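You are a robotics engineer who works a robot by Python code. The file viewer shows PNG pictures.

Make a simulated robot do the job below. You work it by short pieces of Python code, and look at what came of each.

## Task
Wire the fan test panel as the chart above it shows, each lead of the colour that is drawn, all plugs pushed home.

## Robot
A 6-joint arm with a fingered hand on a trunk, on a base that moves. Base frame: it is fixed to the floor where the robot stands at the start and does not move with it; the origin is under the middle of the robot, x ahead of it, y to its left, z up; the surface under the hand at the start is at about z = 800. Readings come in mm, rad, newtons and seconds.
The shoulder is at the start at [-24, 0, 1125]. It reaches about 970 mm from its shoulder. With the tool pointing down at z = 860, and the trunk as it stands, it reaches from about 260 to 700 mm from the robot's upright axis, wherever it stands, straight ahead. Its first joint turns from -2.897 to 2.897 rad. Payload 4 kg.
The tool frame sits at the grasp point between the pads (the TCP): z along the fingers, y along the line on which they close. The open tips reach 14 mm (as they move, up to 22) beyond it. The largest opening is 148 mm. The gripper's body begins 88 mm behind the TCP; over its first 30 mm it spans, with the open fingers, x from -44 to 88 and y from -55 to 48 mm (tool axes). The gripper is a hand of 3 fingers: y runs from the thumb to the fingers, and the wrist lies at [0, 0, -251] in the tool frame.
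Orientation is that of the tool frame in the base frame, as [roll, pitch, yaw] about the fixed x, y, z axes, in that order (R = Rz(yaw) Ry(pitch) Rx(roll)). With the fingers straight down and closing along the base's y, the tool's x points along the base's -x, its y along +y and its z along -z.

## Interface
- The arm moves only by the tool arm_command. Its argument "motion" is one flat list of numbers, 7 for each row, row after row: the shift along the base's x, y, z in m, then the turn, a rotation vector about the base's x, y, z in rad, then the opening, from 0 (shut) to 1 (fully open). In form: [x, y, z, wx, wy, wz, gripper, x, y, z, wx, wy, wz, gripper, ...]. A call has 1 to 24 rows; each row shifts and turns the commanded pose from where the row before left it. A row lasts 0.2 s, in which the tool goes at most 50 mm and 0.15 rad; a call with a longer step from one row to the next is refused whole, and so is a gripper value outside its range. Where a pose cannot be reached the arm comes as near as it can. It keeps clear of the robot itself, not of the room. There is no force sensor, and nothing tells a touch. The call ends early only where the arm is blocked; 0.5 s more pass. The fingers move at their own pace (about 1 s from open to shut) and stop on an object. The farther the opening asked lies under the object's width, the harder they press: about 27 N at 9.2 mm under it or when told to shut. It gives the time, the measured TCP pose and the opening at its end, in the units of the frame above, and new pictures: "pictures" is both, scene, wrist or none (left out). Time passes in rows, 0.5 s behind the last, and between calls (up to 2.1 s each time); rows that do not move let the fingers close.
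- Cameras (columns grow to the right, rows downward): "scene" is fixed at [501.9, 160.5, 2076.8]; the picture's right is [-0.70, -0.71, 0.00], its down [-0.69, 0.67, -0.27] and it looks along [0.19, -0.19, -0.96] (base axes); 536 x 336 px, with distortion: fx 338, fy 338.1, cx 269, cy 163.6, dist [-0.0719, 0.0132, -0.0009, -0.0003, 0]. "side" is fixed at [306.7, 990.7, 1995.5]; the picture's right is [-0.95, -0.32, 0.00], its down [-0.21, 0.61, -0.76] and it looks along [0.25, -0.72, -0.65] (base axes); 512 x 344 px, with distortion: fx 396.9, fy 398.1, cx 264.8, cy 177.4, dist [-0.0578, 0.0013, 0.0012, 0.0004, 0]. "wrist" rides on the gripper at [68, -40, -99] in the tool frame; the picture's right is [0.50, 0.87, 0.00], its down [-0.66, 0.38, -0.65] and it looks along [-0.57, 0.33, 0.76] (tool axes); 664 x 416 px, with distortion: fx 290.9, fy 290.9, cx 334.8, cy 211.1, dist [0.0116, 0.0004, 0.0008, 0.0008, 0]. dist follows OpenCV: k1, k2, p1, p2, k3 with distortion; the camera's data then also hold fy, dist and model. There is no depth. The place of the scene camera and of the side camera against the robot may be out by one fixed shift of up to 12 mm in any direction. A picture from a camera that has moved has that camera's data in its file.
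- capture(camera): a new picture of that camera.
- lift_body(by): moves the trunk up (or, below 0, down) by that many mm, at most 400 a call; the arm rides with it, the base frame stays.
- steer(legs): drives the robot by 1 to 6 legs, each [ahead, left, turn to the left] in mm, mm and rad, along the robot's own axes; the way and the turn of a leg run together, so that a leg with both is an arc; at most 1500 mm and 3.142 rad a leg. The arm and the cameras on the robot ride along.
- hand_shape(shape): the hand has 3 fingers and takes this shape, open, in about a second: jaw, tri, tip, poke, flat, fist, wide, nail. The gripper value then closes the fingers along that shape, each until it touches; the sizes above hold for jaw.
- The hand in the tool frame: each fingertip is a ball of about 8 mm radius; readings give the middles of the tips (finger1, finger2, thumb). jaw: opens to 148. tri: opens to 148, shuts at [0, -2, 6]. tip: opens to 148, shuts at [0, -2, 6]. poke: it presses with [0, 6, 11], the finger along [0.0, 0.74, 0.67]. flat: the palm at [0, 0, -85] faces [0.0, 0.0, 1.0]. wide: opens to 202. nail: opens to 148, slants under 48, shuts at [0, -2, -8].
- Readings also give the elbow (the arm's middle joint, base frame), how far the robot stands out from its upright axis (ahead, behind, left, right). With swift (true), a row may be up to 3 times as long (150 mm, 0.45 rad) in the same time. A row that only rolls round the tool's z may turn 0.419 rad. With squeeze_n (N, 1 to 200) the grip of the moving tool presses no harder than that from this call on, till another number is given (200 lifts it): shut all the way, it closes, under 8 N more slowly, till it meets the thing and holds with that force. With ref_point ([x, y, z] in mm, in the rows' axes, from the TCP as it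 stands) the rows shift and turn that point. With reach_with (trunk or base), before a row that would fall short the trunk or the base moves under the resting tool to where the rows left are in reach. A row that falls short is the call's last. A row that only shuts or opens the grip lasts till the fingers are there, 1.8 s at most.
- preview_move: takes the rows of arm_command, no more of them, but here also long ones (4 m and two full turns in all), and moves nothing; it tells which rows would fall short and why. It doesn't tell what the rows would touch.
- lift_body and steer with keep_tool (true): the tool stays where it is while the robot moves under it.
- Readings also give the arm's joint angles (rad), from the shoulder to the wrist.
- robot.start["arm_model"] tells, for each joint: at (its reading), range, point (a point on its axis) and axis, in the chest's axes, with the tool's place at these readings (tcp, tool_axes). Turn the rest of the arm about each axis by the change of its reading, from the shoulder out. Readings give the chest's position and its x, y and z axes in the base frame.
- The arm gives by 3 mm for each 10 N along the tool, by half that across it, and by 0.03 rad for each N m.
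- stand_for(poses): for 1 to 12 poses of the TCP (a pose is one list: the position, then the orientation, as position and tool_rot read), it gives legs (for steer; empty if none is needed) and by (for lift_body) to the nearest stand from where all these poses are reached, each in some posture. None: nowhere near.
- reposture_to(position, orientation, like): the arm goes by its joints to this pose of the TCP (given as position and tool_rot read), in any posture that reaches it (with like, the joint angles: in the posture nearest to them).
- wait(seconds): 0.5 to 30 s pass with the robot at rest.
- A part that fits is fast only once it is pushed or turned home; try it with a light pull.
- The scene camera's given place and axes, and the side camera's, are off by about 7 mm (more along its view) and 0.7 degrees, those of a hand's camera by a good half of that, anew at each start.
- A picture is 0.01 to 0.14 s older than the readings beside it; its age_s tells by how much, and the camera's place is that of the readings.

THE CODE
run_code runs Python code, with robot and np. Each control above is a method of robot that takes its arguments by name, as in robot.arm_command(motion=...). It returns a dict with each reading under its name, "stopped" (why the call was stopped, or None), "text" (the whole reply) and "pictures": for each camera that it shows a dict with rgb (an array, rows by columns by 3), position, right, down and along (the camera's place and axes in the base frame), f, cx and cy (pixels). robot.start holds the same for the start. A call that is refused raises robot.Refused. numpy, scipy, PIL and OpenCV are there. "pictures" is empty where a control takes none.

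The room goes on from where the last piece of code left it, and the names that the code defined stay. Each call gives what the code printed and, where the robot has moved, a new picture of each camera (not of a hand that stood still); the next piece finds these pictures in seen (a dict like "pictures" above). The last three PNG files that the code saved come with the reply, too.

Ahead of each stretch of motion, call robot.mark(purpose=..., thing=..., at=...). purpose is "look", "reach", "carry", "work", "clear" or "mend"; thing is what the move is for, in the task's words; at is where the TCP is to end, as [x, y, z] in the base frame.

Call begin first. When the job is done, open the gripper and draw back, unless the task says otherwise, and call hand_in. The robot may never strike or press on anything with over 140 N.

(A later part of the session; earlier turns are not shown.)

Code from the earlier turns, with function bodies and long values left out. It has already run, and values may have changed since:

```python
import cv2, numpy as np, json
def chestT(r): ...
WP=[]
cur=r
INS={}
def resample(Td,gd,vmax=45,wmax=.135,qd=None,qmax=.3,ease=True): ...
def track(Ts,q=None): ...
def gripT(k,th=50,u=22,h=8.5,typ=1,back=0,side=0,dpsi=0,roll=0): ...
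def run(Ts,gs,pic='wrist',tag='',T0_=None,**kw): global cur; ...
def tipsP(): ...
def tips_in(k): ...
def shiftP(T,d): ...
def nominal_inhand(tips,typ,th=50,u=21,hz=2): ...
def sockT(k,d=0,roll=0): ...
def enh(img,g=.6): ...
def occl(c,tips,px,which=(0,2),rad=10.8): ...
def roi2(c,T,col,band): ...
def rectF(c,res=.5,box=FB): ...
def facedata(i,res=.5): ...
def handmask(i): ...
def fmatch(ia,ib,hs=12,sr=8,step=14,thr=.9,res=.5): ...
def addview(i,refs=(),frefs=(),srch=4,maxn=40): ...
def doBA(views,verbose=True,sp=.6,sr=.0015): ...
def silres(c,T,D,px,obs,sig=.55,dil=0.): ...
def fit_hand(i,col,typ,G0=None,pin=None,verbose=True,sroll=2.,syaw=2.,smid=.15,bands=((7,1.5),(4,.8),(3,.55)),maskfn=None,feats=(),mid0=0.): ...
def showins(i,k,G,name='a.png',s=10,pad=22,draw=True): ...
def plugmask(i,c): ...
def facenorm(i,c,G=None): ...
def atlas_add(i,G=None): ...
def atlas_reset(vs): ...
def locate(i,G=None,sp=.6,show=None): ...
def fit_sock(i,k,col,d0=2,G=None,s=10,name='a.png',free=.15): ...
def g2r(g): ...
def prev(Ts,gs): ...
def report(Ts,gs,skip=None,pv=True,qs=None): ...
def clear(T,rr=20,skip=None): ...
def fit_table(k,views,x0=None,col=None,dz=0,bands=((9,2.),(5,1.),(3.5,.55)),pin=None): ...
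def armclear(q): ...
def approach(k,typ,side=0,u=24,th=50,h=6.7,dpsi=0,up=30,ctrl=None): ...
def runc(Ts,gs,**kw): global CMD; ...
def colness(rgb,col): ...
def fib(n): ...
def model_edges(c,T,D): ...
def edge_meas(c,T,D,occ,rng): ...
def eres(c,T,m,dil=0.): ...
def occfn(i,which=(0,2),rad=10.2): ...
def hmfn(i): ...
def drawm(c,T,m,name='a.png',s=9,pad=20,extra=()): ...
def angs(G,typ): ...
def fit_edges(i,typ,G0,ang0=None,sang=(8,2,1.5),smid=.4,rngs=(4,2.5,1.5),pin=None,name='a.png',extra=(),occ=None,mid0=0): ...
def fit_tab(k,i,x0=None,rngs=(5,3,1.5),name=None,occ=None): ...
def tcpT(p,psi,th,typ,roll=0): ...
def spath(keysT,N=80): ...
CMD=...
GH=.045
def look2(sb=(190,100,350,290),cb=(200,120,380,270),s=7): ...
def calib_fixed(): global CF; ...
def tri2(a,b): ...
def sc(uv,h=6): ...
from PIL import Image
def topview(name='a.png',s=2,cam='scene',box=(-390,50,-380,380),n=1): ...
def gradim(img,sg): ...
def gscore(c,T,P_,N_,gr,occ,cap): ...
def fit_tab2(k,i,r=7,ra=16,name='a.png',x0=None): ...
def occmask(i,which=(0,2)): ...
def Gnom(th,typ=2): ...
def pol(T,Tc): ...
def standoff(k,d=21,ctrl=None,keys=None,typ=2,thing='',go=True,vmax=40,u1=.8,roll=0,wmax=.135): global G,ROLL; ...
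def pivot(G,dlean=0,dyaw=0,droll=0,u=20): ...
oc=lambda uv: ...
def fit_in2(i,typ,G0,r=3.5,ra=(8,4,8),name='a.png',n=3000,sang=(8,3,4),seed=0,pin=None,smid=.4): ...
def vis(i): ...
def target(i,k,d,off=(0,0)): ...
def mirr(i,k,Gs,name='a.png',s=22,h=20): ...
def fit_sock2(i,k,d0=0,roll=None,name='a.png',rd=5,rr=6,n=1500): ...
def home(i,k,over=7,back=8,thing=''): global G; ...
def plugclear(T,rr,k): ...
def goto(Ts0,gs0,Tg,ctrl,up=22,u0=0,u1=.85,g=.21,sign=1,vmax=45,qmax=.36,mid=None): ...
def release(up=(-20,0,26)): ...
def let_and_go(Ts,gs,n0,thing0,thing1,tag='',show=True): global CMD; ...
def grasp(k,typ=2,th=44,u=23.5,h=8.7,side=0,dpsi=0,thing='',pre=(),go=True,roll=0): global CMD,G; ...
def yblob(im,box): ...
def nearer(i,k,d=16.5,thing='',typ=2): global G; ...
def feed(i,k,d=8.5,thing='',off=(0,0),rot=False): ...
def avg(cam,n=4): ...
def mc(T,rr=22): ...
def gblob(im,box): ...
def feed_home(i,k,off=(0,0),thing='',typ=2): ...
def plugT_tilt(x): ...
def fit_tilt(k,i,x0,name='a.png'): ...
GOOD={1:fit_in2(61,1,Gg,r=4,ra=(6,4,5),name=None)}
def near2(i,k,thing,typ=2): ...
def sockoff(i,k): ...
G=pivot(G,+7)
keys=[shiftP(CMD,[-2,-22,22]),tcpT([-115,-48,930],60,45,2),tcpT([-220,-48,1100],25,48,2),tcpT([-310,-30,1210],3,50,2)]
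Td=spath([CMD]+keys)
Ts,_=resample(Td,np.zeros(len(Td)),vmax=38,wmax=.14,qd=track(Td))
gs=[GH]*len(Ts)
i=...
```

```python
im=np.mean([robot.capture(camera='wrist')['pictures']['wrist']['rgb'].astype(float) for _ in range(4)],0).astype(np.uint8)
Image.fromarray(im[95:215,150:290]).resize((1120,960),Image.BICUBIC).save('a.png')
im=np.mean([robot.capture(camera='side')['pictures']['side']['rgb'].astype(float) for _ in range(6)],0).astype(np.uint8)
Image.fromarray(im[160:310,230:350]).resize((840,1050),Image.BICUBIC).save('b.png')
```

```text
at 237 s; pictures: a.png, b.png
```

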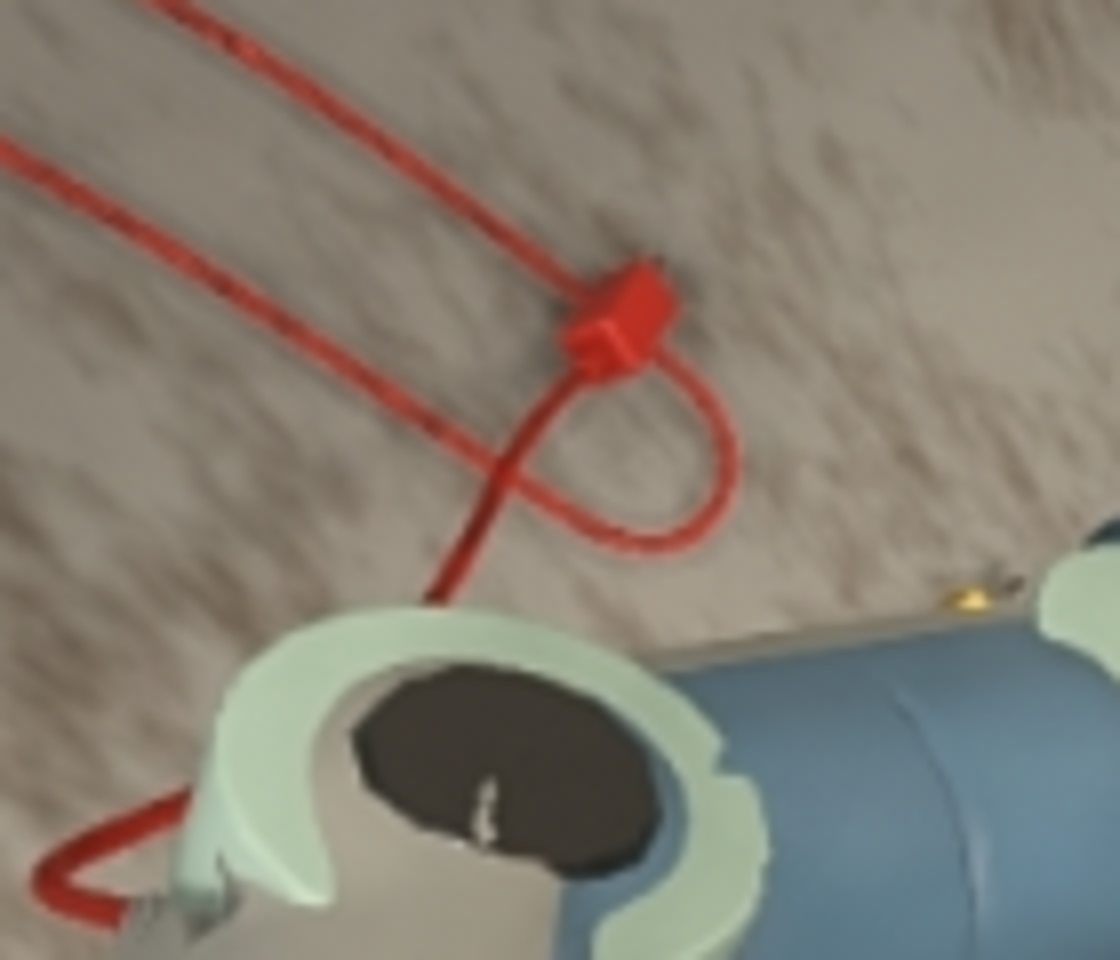

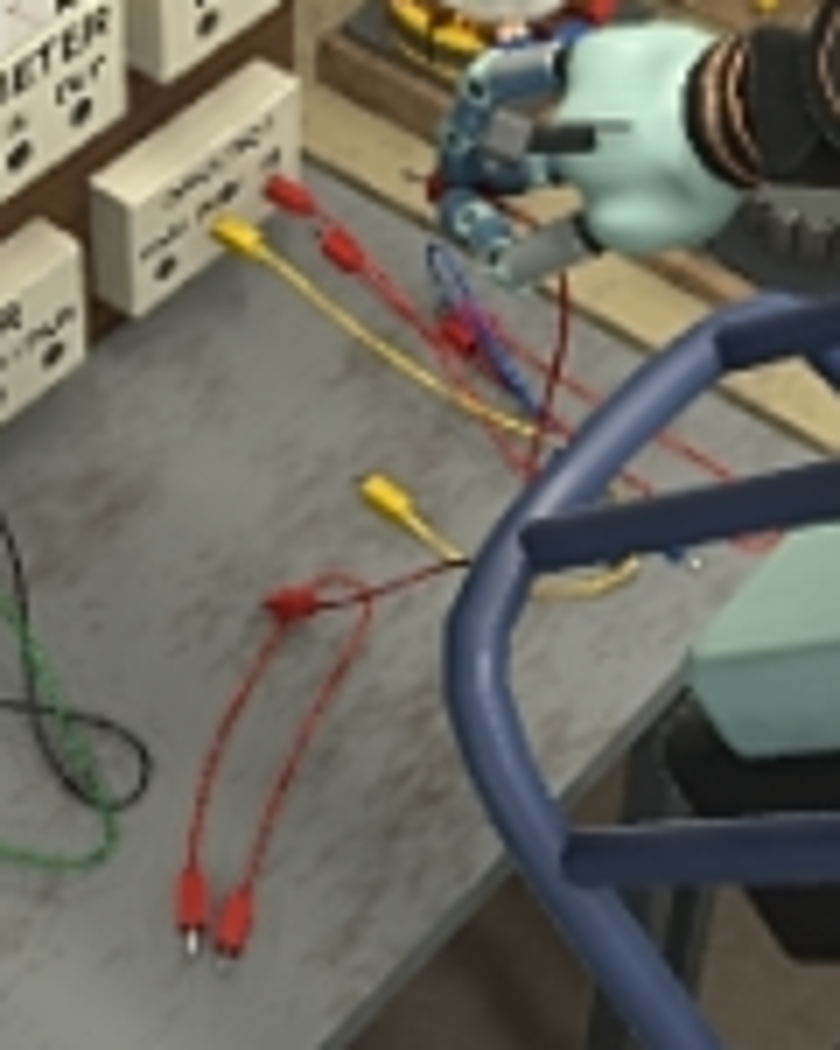

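```python
G=fit_in2(i,2,G,r=2.5,ra=(6,3,6),name='b.png')
Tc=chestT(cur)
for k in ['FO','LI']:
    for typ in (1,2):
        for roll in (-10,0,10):
            Th=sockT(k,0,roll)@np.linalg.inv(GOOD[typ]); print(k,typ,roll,pol(Th,Tc),mc(Th,14),mc(Th,22))
for p,th in [([-150,-50,1305],58),([-75,-35,1318],58),([-170,20,1180],56)]:
    print(pol(tcpT(p,0,th,2),Tc),mc(tcpT(p,0,th,2),14))
# where is the pin tip / tail of R3a
```

```text
score 0.53 [55.7  0.8 -6.5]
in hand: lean,roll,yaw [57.9  2.1 -4.5] tips in plug [[-18.6, 0.4, 14.0], [-23.1, -10.3, 4.0], [-21.7, 10.8, 3.8]] pin tip [ 9.98  3.84 36.65] n 31 rms 0.86
overlay origin [289 119] scale 9
FO 1 -10 31/-69/-113 ('up', (2.4, 20)) ('up', (-2.0, 20))
FO 1 0 23/-64/-110 ('up', (2.4, 20)) ('up', (-2.0, 20))
FO 1 10 15/-58/-107 ('up', (2.4, 20)) ('up', (-2.0, 20))
FO 2 -10 34/-66/122 ('up', (0.8, 0)) ('up', (-3.7, 0))
FO 2 0 27/-60/125 ('up', (0.8, 0)) ('up', (-3.7, 0))
FO 2 10 19/-52/125 ('up', (0.8, 0)) ('up', (-3.7, 0))
LI 1 -10 19/-64/-121 ('up', (2.4, 20)) ('up', (-2.0, 20))
LI 1 0 12/-47/-129 ('up', (2.4, 20)) ('up', (-2.0, 20))
LI 1 10 7/-6/-163 ('up', (2.4, 20)) ('up', (-2.0, 20))
LI 2 -10 23/-61/115 ('up', (0.8, 0)) ('up', (-3.7, 0))
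LI 2 0 16/-46/107 ('up', (0.8, 0)) ('up', (-3.7, 0))
LI 2 10 11/-17/87 ('up', (0.8, 0)) ('up', (-3.7, 0))
51/19/43 ('board', (167.2, 0))
57/11/51 ('board', (92.2, 0))
31/-2/62 ('up', (160.0, 0))
at 237 s; pictures: b.png
```

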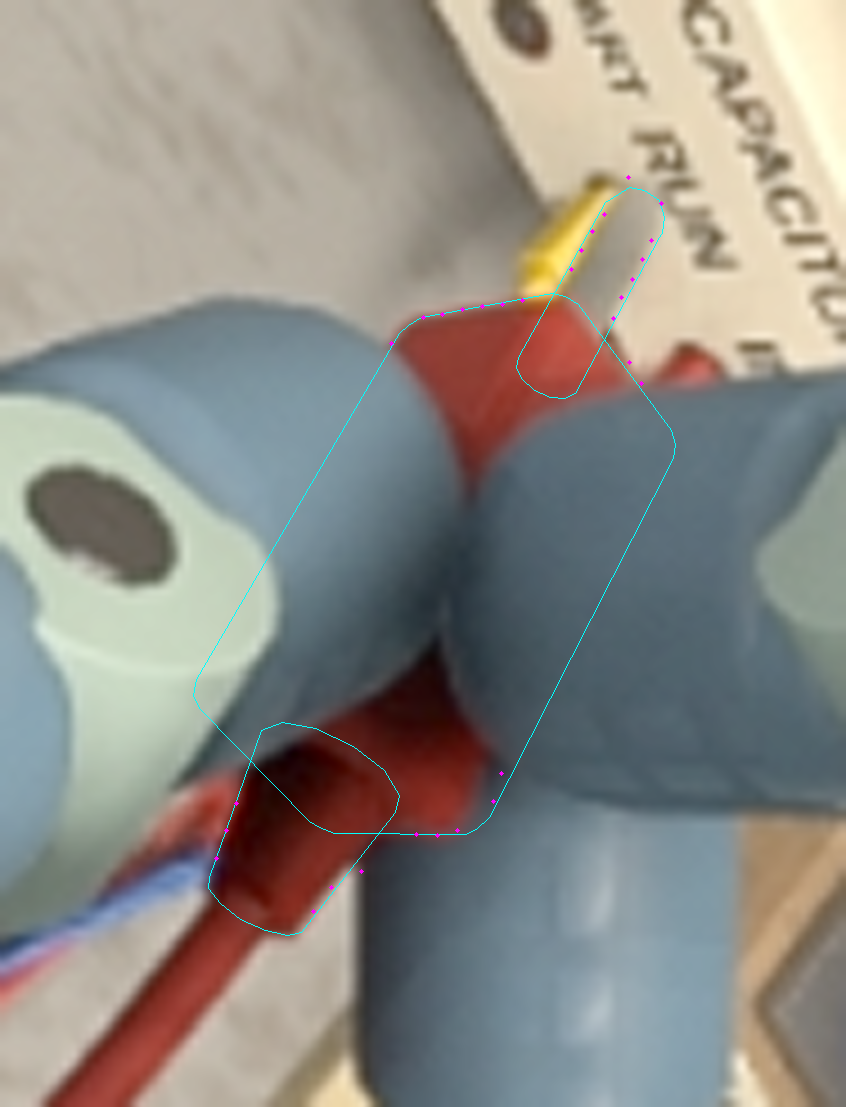

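```python
th='red lead, plug for FUSE OUT'
Td=spath([CMD,tcpT([-235,-42,1262],3,53,2),tcpT([-158,-48,1304],3,56,2)])
A,_=resample(Td,np.zeros(len(Td)),vmax=40,wmax=.14,ease=False)
B=[tcpT(p,3,56,2) for p in ([-142,-47,1316],[-128,-45,1322],[-114,-43,1324],[-100,-41,1324],[-86,-39,1322],[-74,-37,1316],[-70,-36,1304],[-76,-34,1290])]
Td=spath([B[-1],tcpT([-120,-24,1255],3,56,2),tcpT([-185,0,1190],3,56,2)])
C,_=resample(Td,np.zeros(len(Td)),vmax=34,wmax=.14,ease=True)
Ts=A+B+C; gs=[GH]*len(Ts)
if report(Ts,gs):
    robot.mark(purpose='carry',thing='red lead: lay its free plug on the clear table',at=Ts[-1][:3,3].tolist())
    i=runc(Ts,gs,tag='laid R3a')
    topview('a.png',s=2,n=3)
```

```text
19 rows; q end [  7. -21.  99.  16.  34.  43.] max step [ 2.  5. 10.  2.  5.  3.] margin [140.  54.  43. 134.  53. 125.]
clear {}
every row is in reach
view 91 t 241.4 TCP_P [-186.    -3.2 1190.5] err [-1.  -3.2  0.5] [ 0.01 -0.42 -0.07] q [  8. -21. 100.  17.  33.  41.] w 17.0 [[5.0, 3.6, 1.9], [-9.0, 8.2, 4.5], [-0.3, -12.1, 3.4]]
at 242 s; pictures: scene, wrist, side, a.png
```

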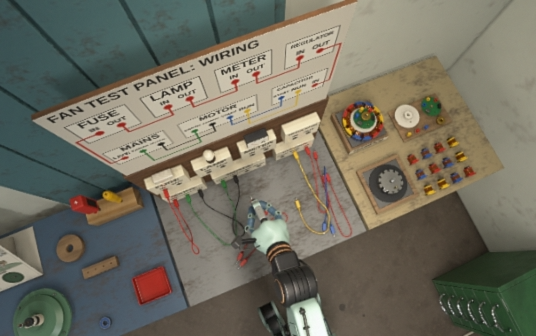

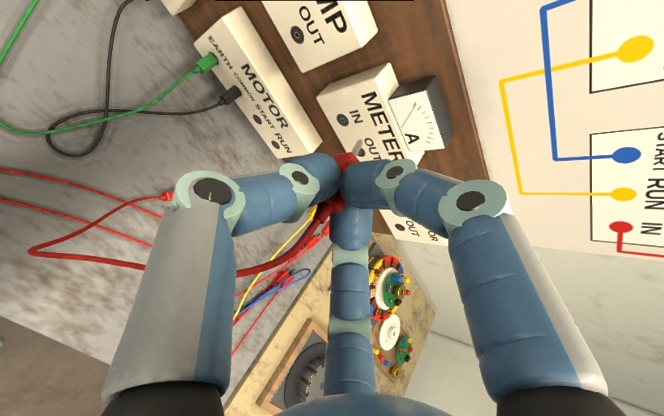

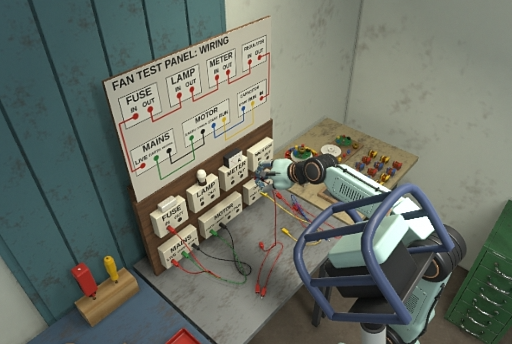

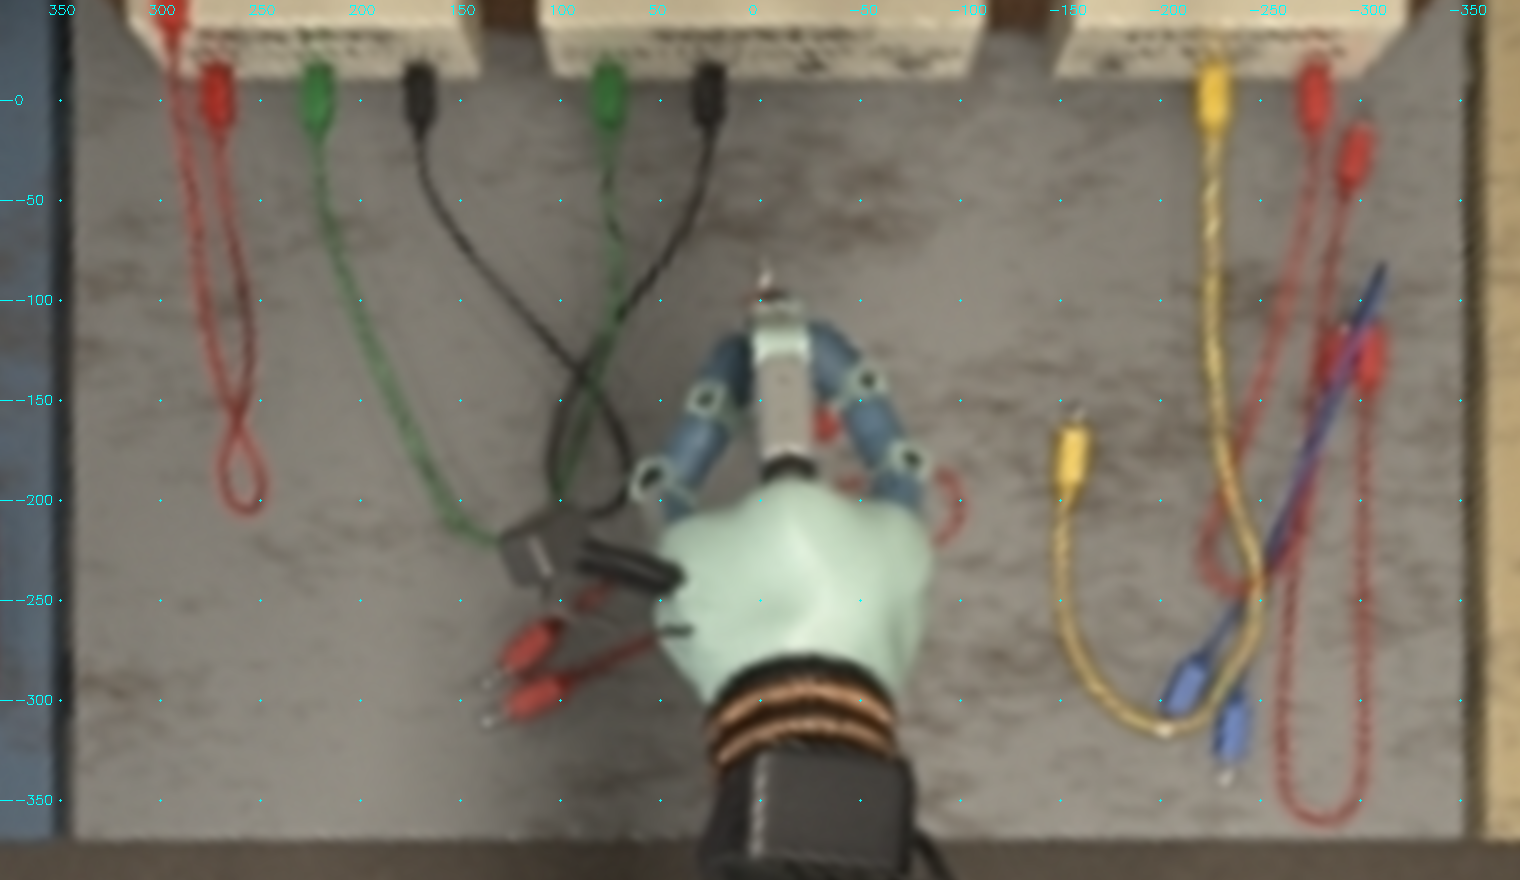

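```python
i=standoff('FO',d=21,keys=[tcpT([-205,45,1118],3,56,2,-5),tcpT([-150,150,1058],3,57,2,-5)],typ=2,thing=th,roll=-3,vmax=40,wmax=.148)
sockoff(i,'FO')
```

```text
at home {'table': (221.6, 22), 'low': (92.9, 20), 'up': (4.0, 0), 'board': (40.0, 0), 'right': (560.8, 14), 'cI': (436.6, 14), 'mC': (199.9, 14), 'cR': (392.5, 14), 'neut': (147.6, 12), 'earth': (146.9, 22), 'mE': (173.3, 13), 'live': (149.0, 22), 'FI': (3.2, 22)} 31/-65/133
12 rows; q end [-26.  10.  89. -68.  32. 136.] max step [ 6.  6.  7. 17.  5. 17.] margin [137.  60.  31.  93.  83.  34.]
clear {'up': (25.0, 0, 11), 'FI': (14.8, 22, 11)}
every row is in reach
view 92 t 245.3 TCP_P [ -43.8  195.2 1036.9] err [-0.  -2.3 -1.8] [ 0.01 -0.25 -0.12] q [-26.  10.  90. -70.  31. 138.] w 16.4 [[3.7, 3.0, 1.3], [-8.1, 8.0, 2.9], [-0.3, -12.1, 3.4]]
score 0.50 [59.2  3.9 -4.4]
in hand: lean,roll,yaw [64.3  0.4 -0.9] tips in plug [[-19.7, -0.5, 12.3], [-21.7, -10.6, 4.5], [-22.4, 10.7, 1.5]] pin tip [ 7.23  3.95 36.95] n 24 rms 0.54
overlay origin [290 123] scale 9
locate: nudge [0.26 1.1  0.28] pts 3773 rms 0.107
overlay origin [288  93] scale 10
plug face vs socket [-21.73  -1.76  -2.01] pin tip [-7.84 -2.69 -3.47] roll,pitch,yaw [-1.2  6.  -3.8]
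socket seen at [ 0.   -0.14] R 8.58 n 46 rms 0.14
at 245 s; pictures: scene, wrist, side, b.png, a.png
```

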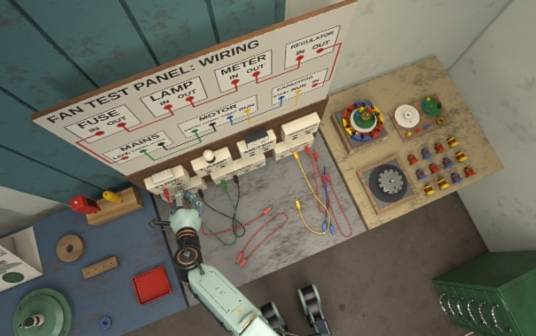

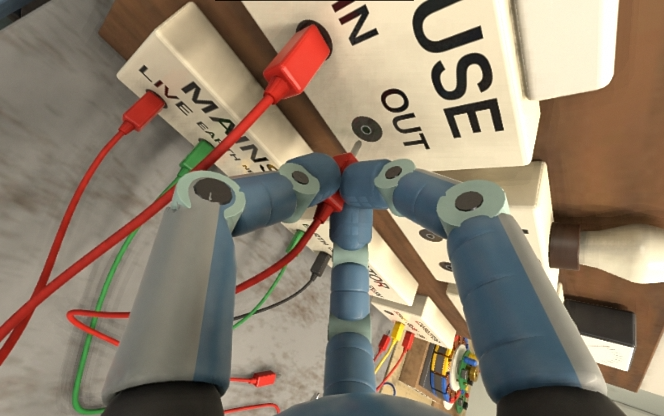

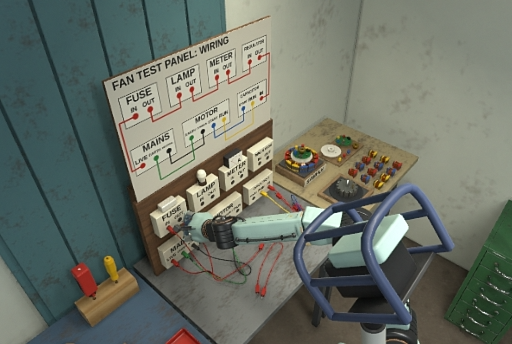

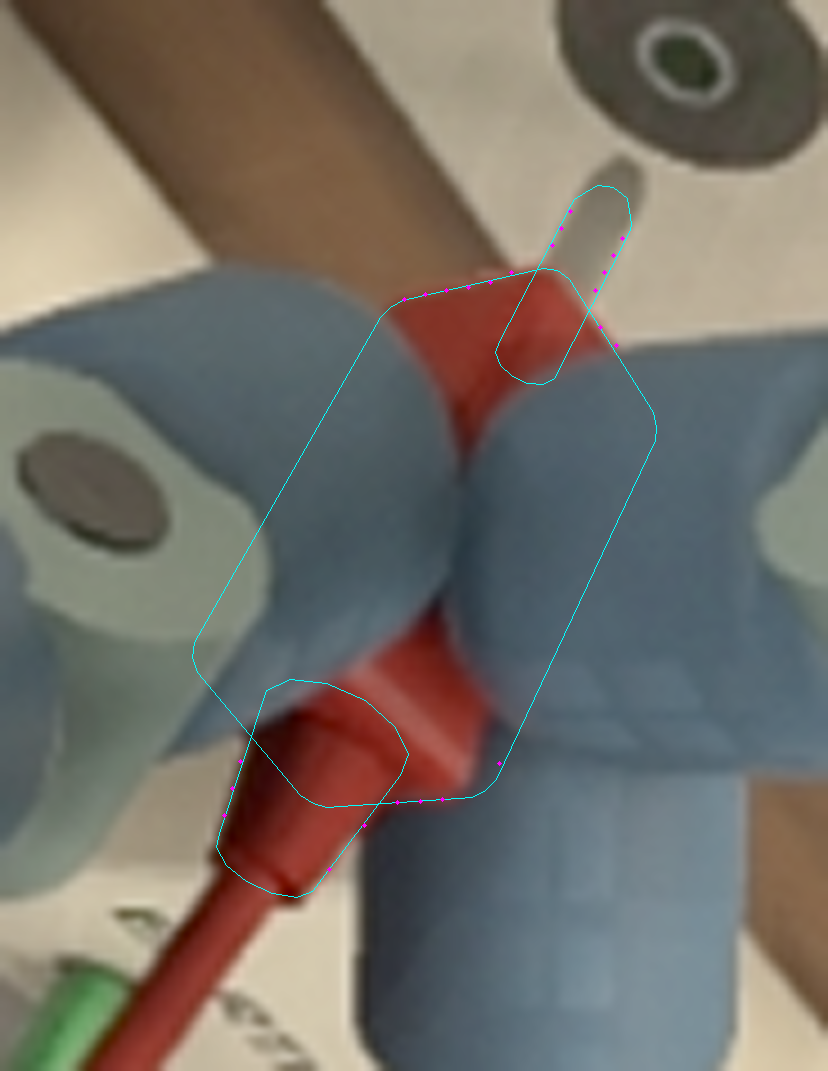

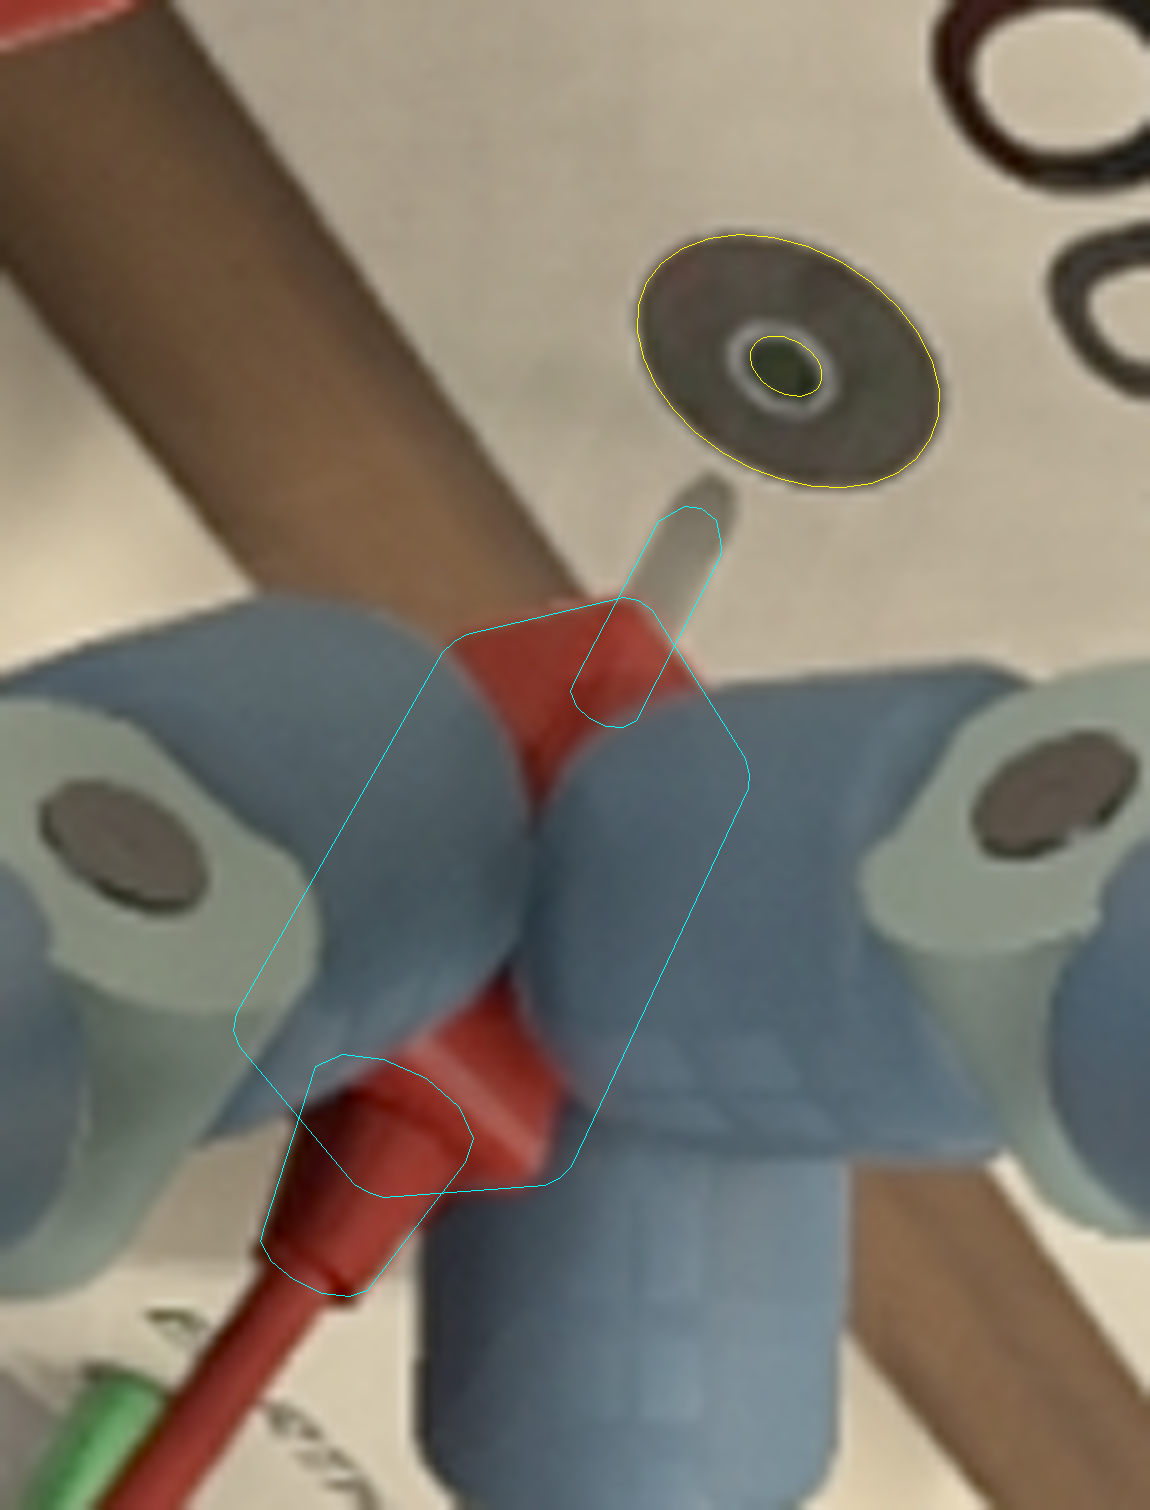

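```python
G1=fit_in2(i,2,pivot(G,-4),r=2,ra=(6,3,6),name='b.png',pin=np.array([357.7,142.8]))
G=G1; showins(i,'FO',G,s=8,pad=16)
```

```text
score 0.48 [59.9 -0.7 -4.5]
in hand: lean,roll,yaw [60.4 -0.1 -4.4] tips in plug [[-19.0, -0.3, 12.5], [-22.3, -10.3, 5.0], [-21.8, 11.0, 1.8]] pin tip [ 9.84  3.25 36.09] n 25 rms 0.88
overlay origin [290 119] scale 9
overlay origin [294  99] scale 8
plug face vs socket [-21.41  -0.71  -0.91] pin tip [-7.41 -0.77 -1.42] roll,pitch,yaw [-0.6  2.1 -0.3]
at 245 s; pictures: b.png, a.png
```

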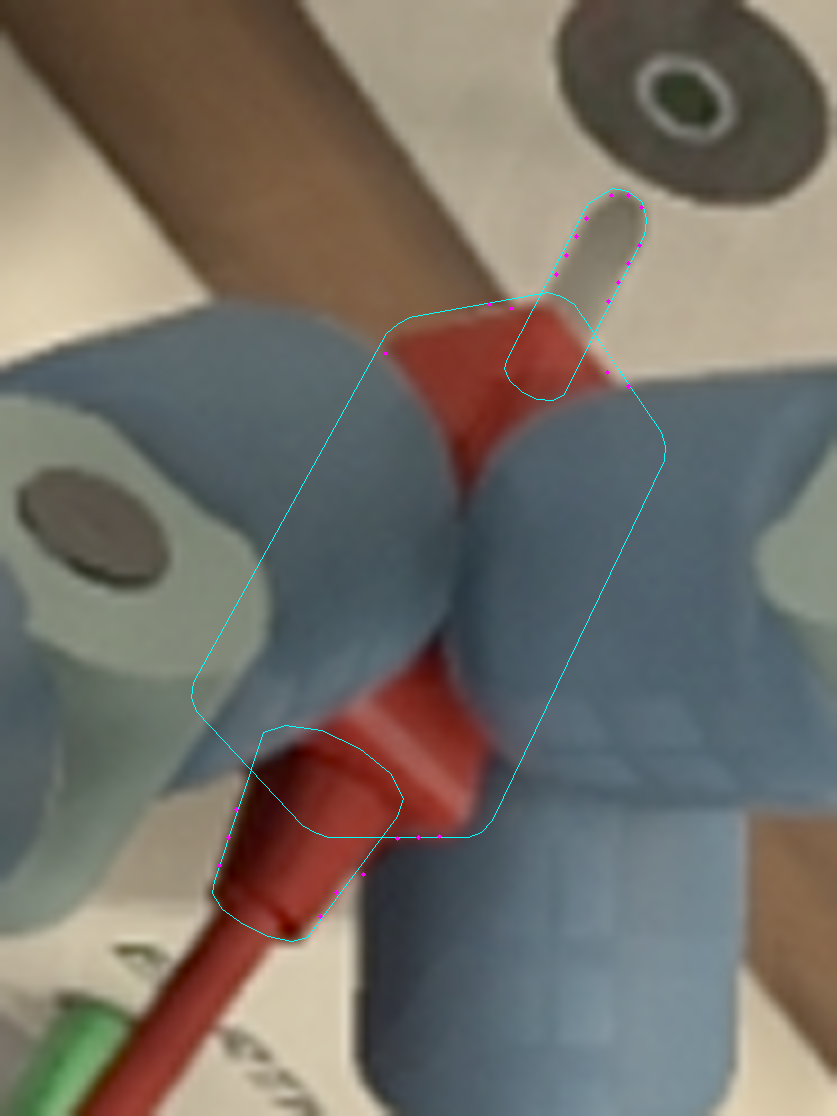

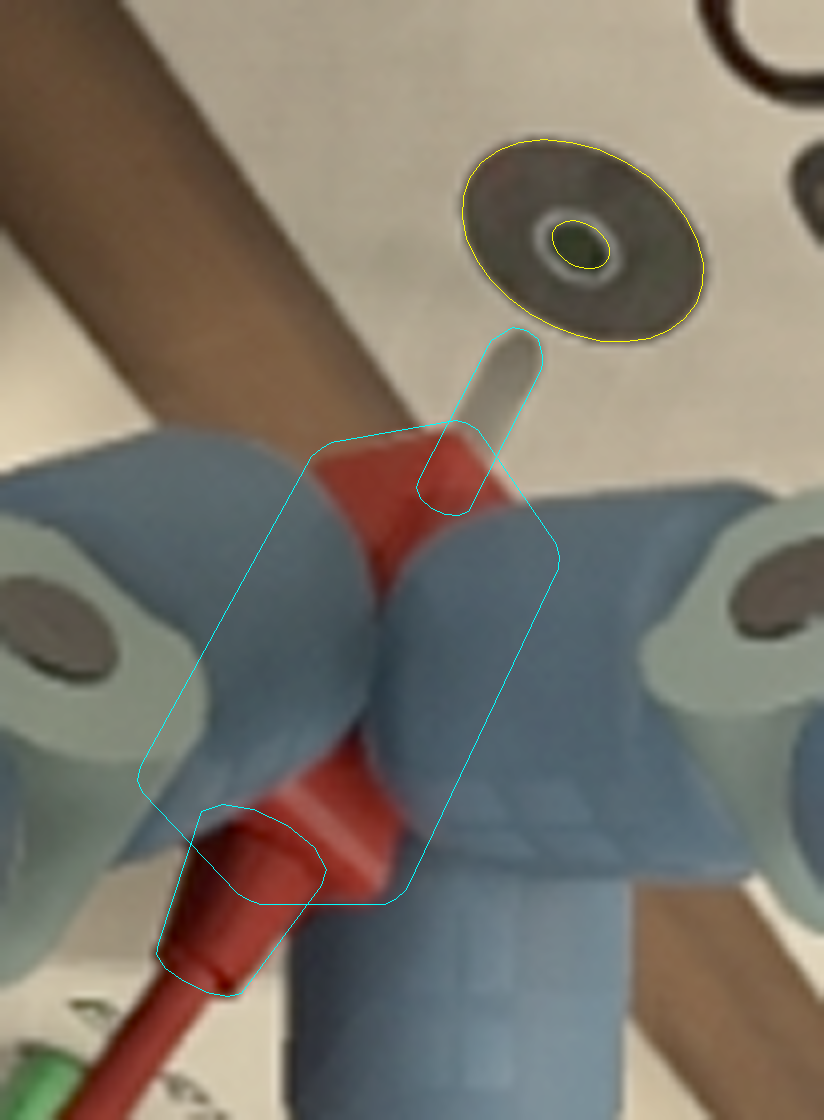

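```python
G=pivot(G,1,1)
i=near2(i,'FO',th,2)
```

```text
2 rows; q end [-27.  11.  90. -78.  33. 144.] max step [1. 1. 0. 5. 1. 4.] margin [137.  94.  57.  86.  82.  28.]
clear {'up': (21.2, 0, 1), 'FI': (10.1, 22, 1)}
every row is in reach
view 93 t 246.2 TCP_P [ -39.   196.9 1037.1] err [ 0.4 -1.7 -1.5] [-0.29 -0.39  0.29] q [-27.  11.  91. -80.  33. 145.] w 17.1 [[3.7, 3.0, 1.3], [-8.1, 8.0, 2.9], [-0.3, -12.1, 3.4]]
locate: nudge [-0.14  1.33  0.58] pts 3722 rms 0.110
score 0.47 [59.9  0.8 -3.4]
in hand: lean,roll,yaw [62.5  0.7 -1.9] tips in plug [[-19.3, -0.5, 12.2], [-21.8, -10.6, 4.4], [-22.2, 10.8, 1.6]] pin tip [ 8.4   3.99 36.44] n 25 rms 0.79
overlay origin [296 111] scale 9
plug face vs socket [-16.75  -0.07   0.59] pin tip [-2.77 -0.85  0.4 ] roll,pitch,yaw [-4.   0.8 -3.2]
with the earlier fit [-2.54  1.11  0.63]
at 246 s; pictures: scene, wrist, side, a.png, b.png
```

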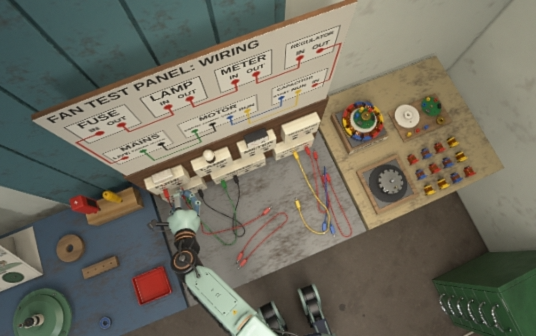

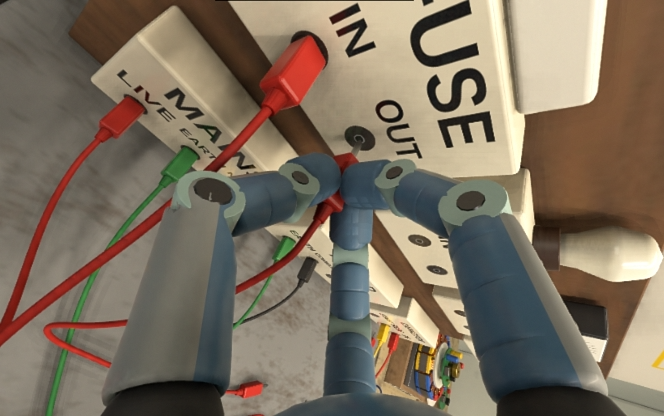

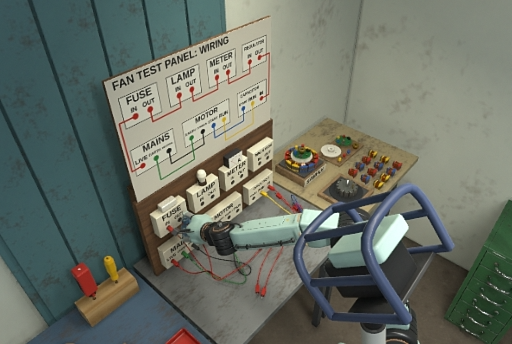

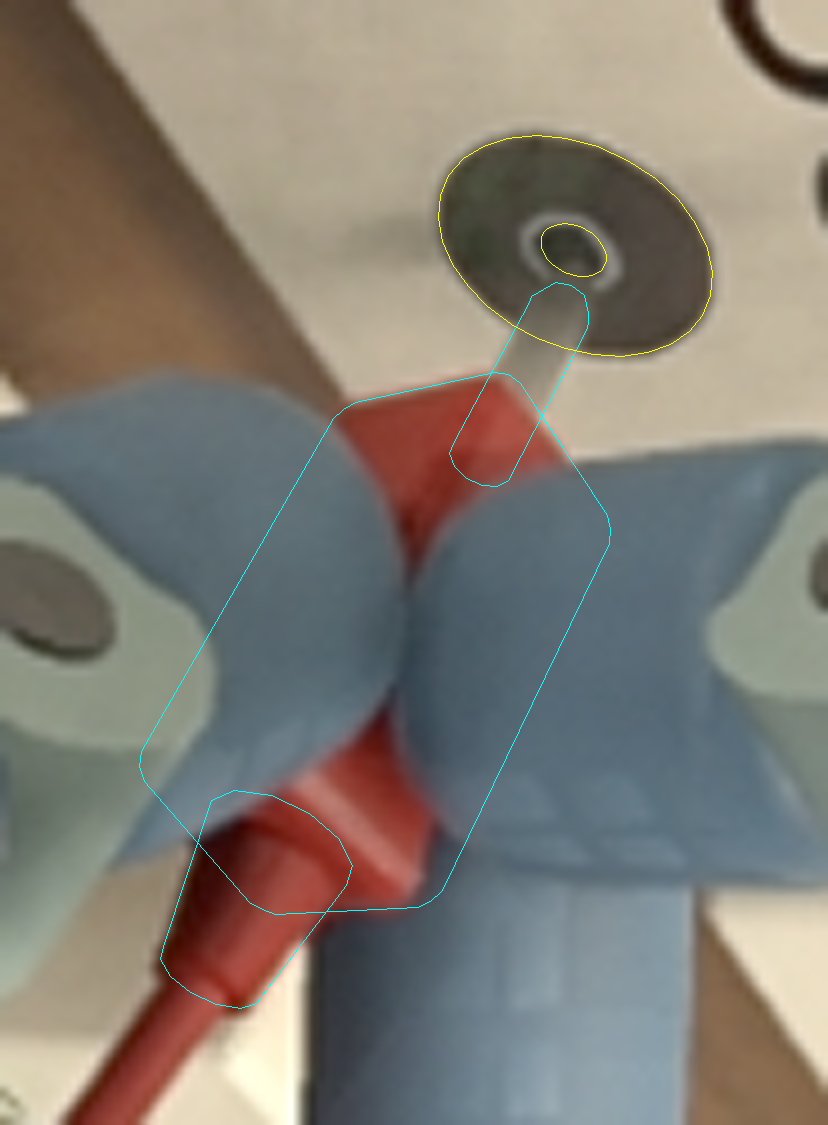

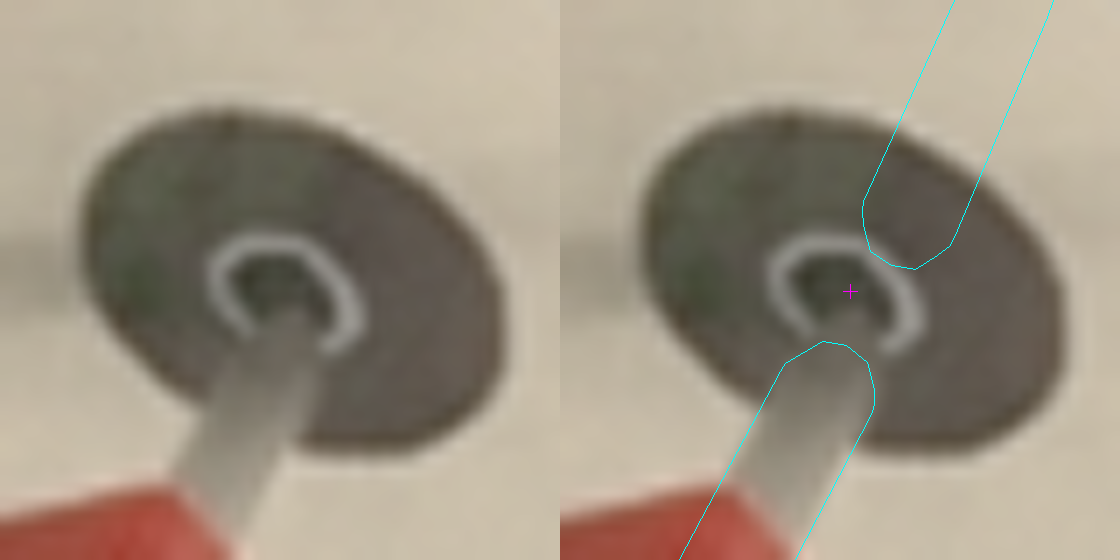

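```python
i=feed_home(i,'FO',(-.55,-.1),th,2)
```

```text
4 rows; q end [-27.  12.  88. -77.  33. 143.] max step [0. 0. 1. 2. 0. 1.] margin [137.  95.  57.  86.  82.  28.]
clear {'up': (12.9, 0, 3), 'FI': (4.2, 22, 3)}
every row is in reach
view 94 t 247.5 TCP_P [ -32.9  197.7 1036.5] err [-1.8 -1.1 -1.6] [-0.21 -0.32  0.29] q [-27.  12.  89. -79.  32. 144.] w 17.2 [[3.8, 3.0, 0.9], [-8.1, 8.0, 2.9], [-0.3, -12.1, 3.4]]
locate: nudge [0.56 0.72 0.72] pts 3609 rms 0.109
overlay origin [296 121] scale 9
plug face vs socket [-9.9   0.15  0.09] pin tip [ 4.07 -0.63 -0.11] roll,pitch,yaw [-3.9  0.8 -3.2]
score 0.46 [62.8  0.9 -1.5]
in hand: lean,roll,yaw [65.1 -1.9 -0.9] tips in plug [[-19.3, -0.3, 11.9], [-20.9, -10.8, 4.3], [-21.5, 10.4, 0.4]] pin tip [ 7.28  3.59 36.06] n 23 rms 0.47
lag -1.4 face now [-10.8   0.2  -0.2]
7 rows; q end [-26.  13.  87. -76.  33. 142.] max step [0. 1. 2. 2. 0. 2.] margin [137.  97.  60.  88.  82.  30.]
clear {'up': (-3.0, 0, 2), 'board': (33.0, 0, 2), 'FI': (-4.8, 23, 2)}
every row is in reach
view 95 t 249.4 TCP_P [ -23.5  198.  1038.9] err [ 0.1 -0.7  0.8] [-0.26 -0.53  0.24] q [-26.  13.  87. -78.  32. 143.] w 17.3 [[1.7, 0.8, -0.8], [-9.2, 7.6, 3.7], [-0.3, -12.1, 3.4]]
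locate: nudge [0.9  0.79 0.51] pts 2950 rms 0.111
by the hand [-0.2  0.5  2.3]
plug in FO gap 0.16 off 0.10 -0.10 roll -9.6 pitch -0.4 yaw -0.6 n 18 rms 0.72
overlay origin [288 122] scale 9
at 249 s; pictures: scene, wrist, side, a.png
```

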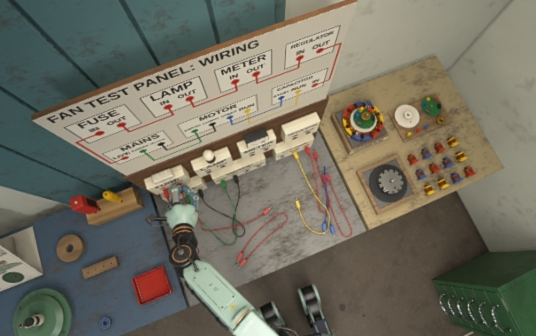

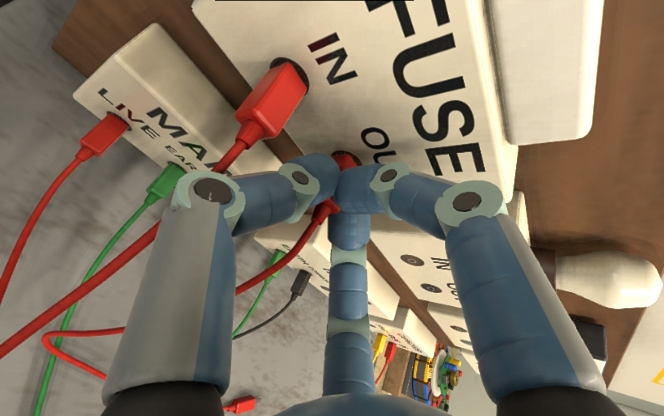

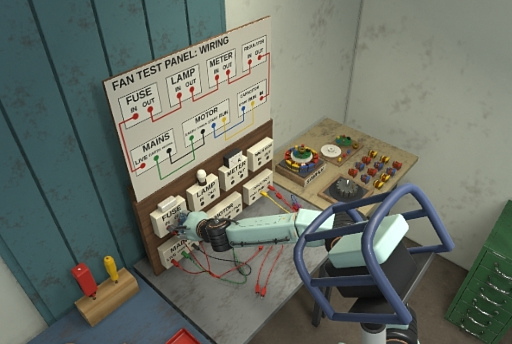

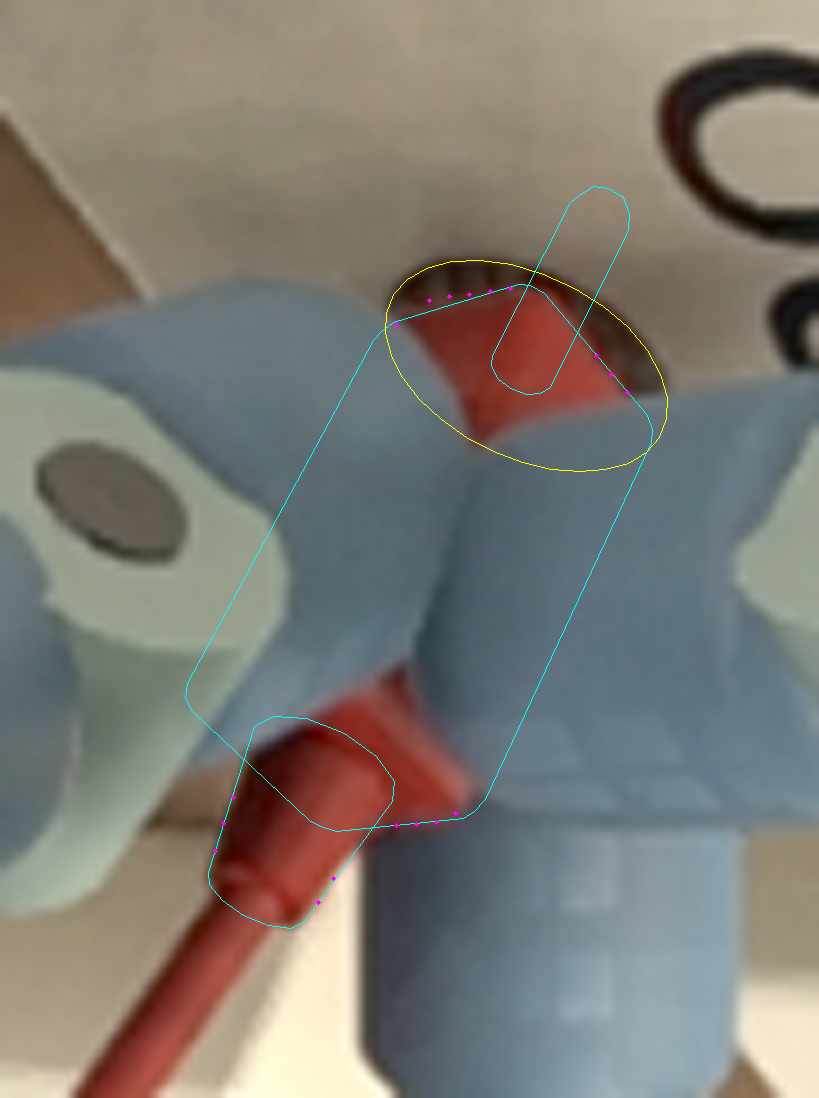

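```python
INS['FO']='R'
topview('a.png',s=3,n=4,box=(-330,30,-200,260))
```

```text
at 249 s; pictures: a.png
```

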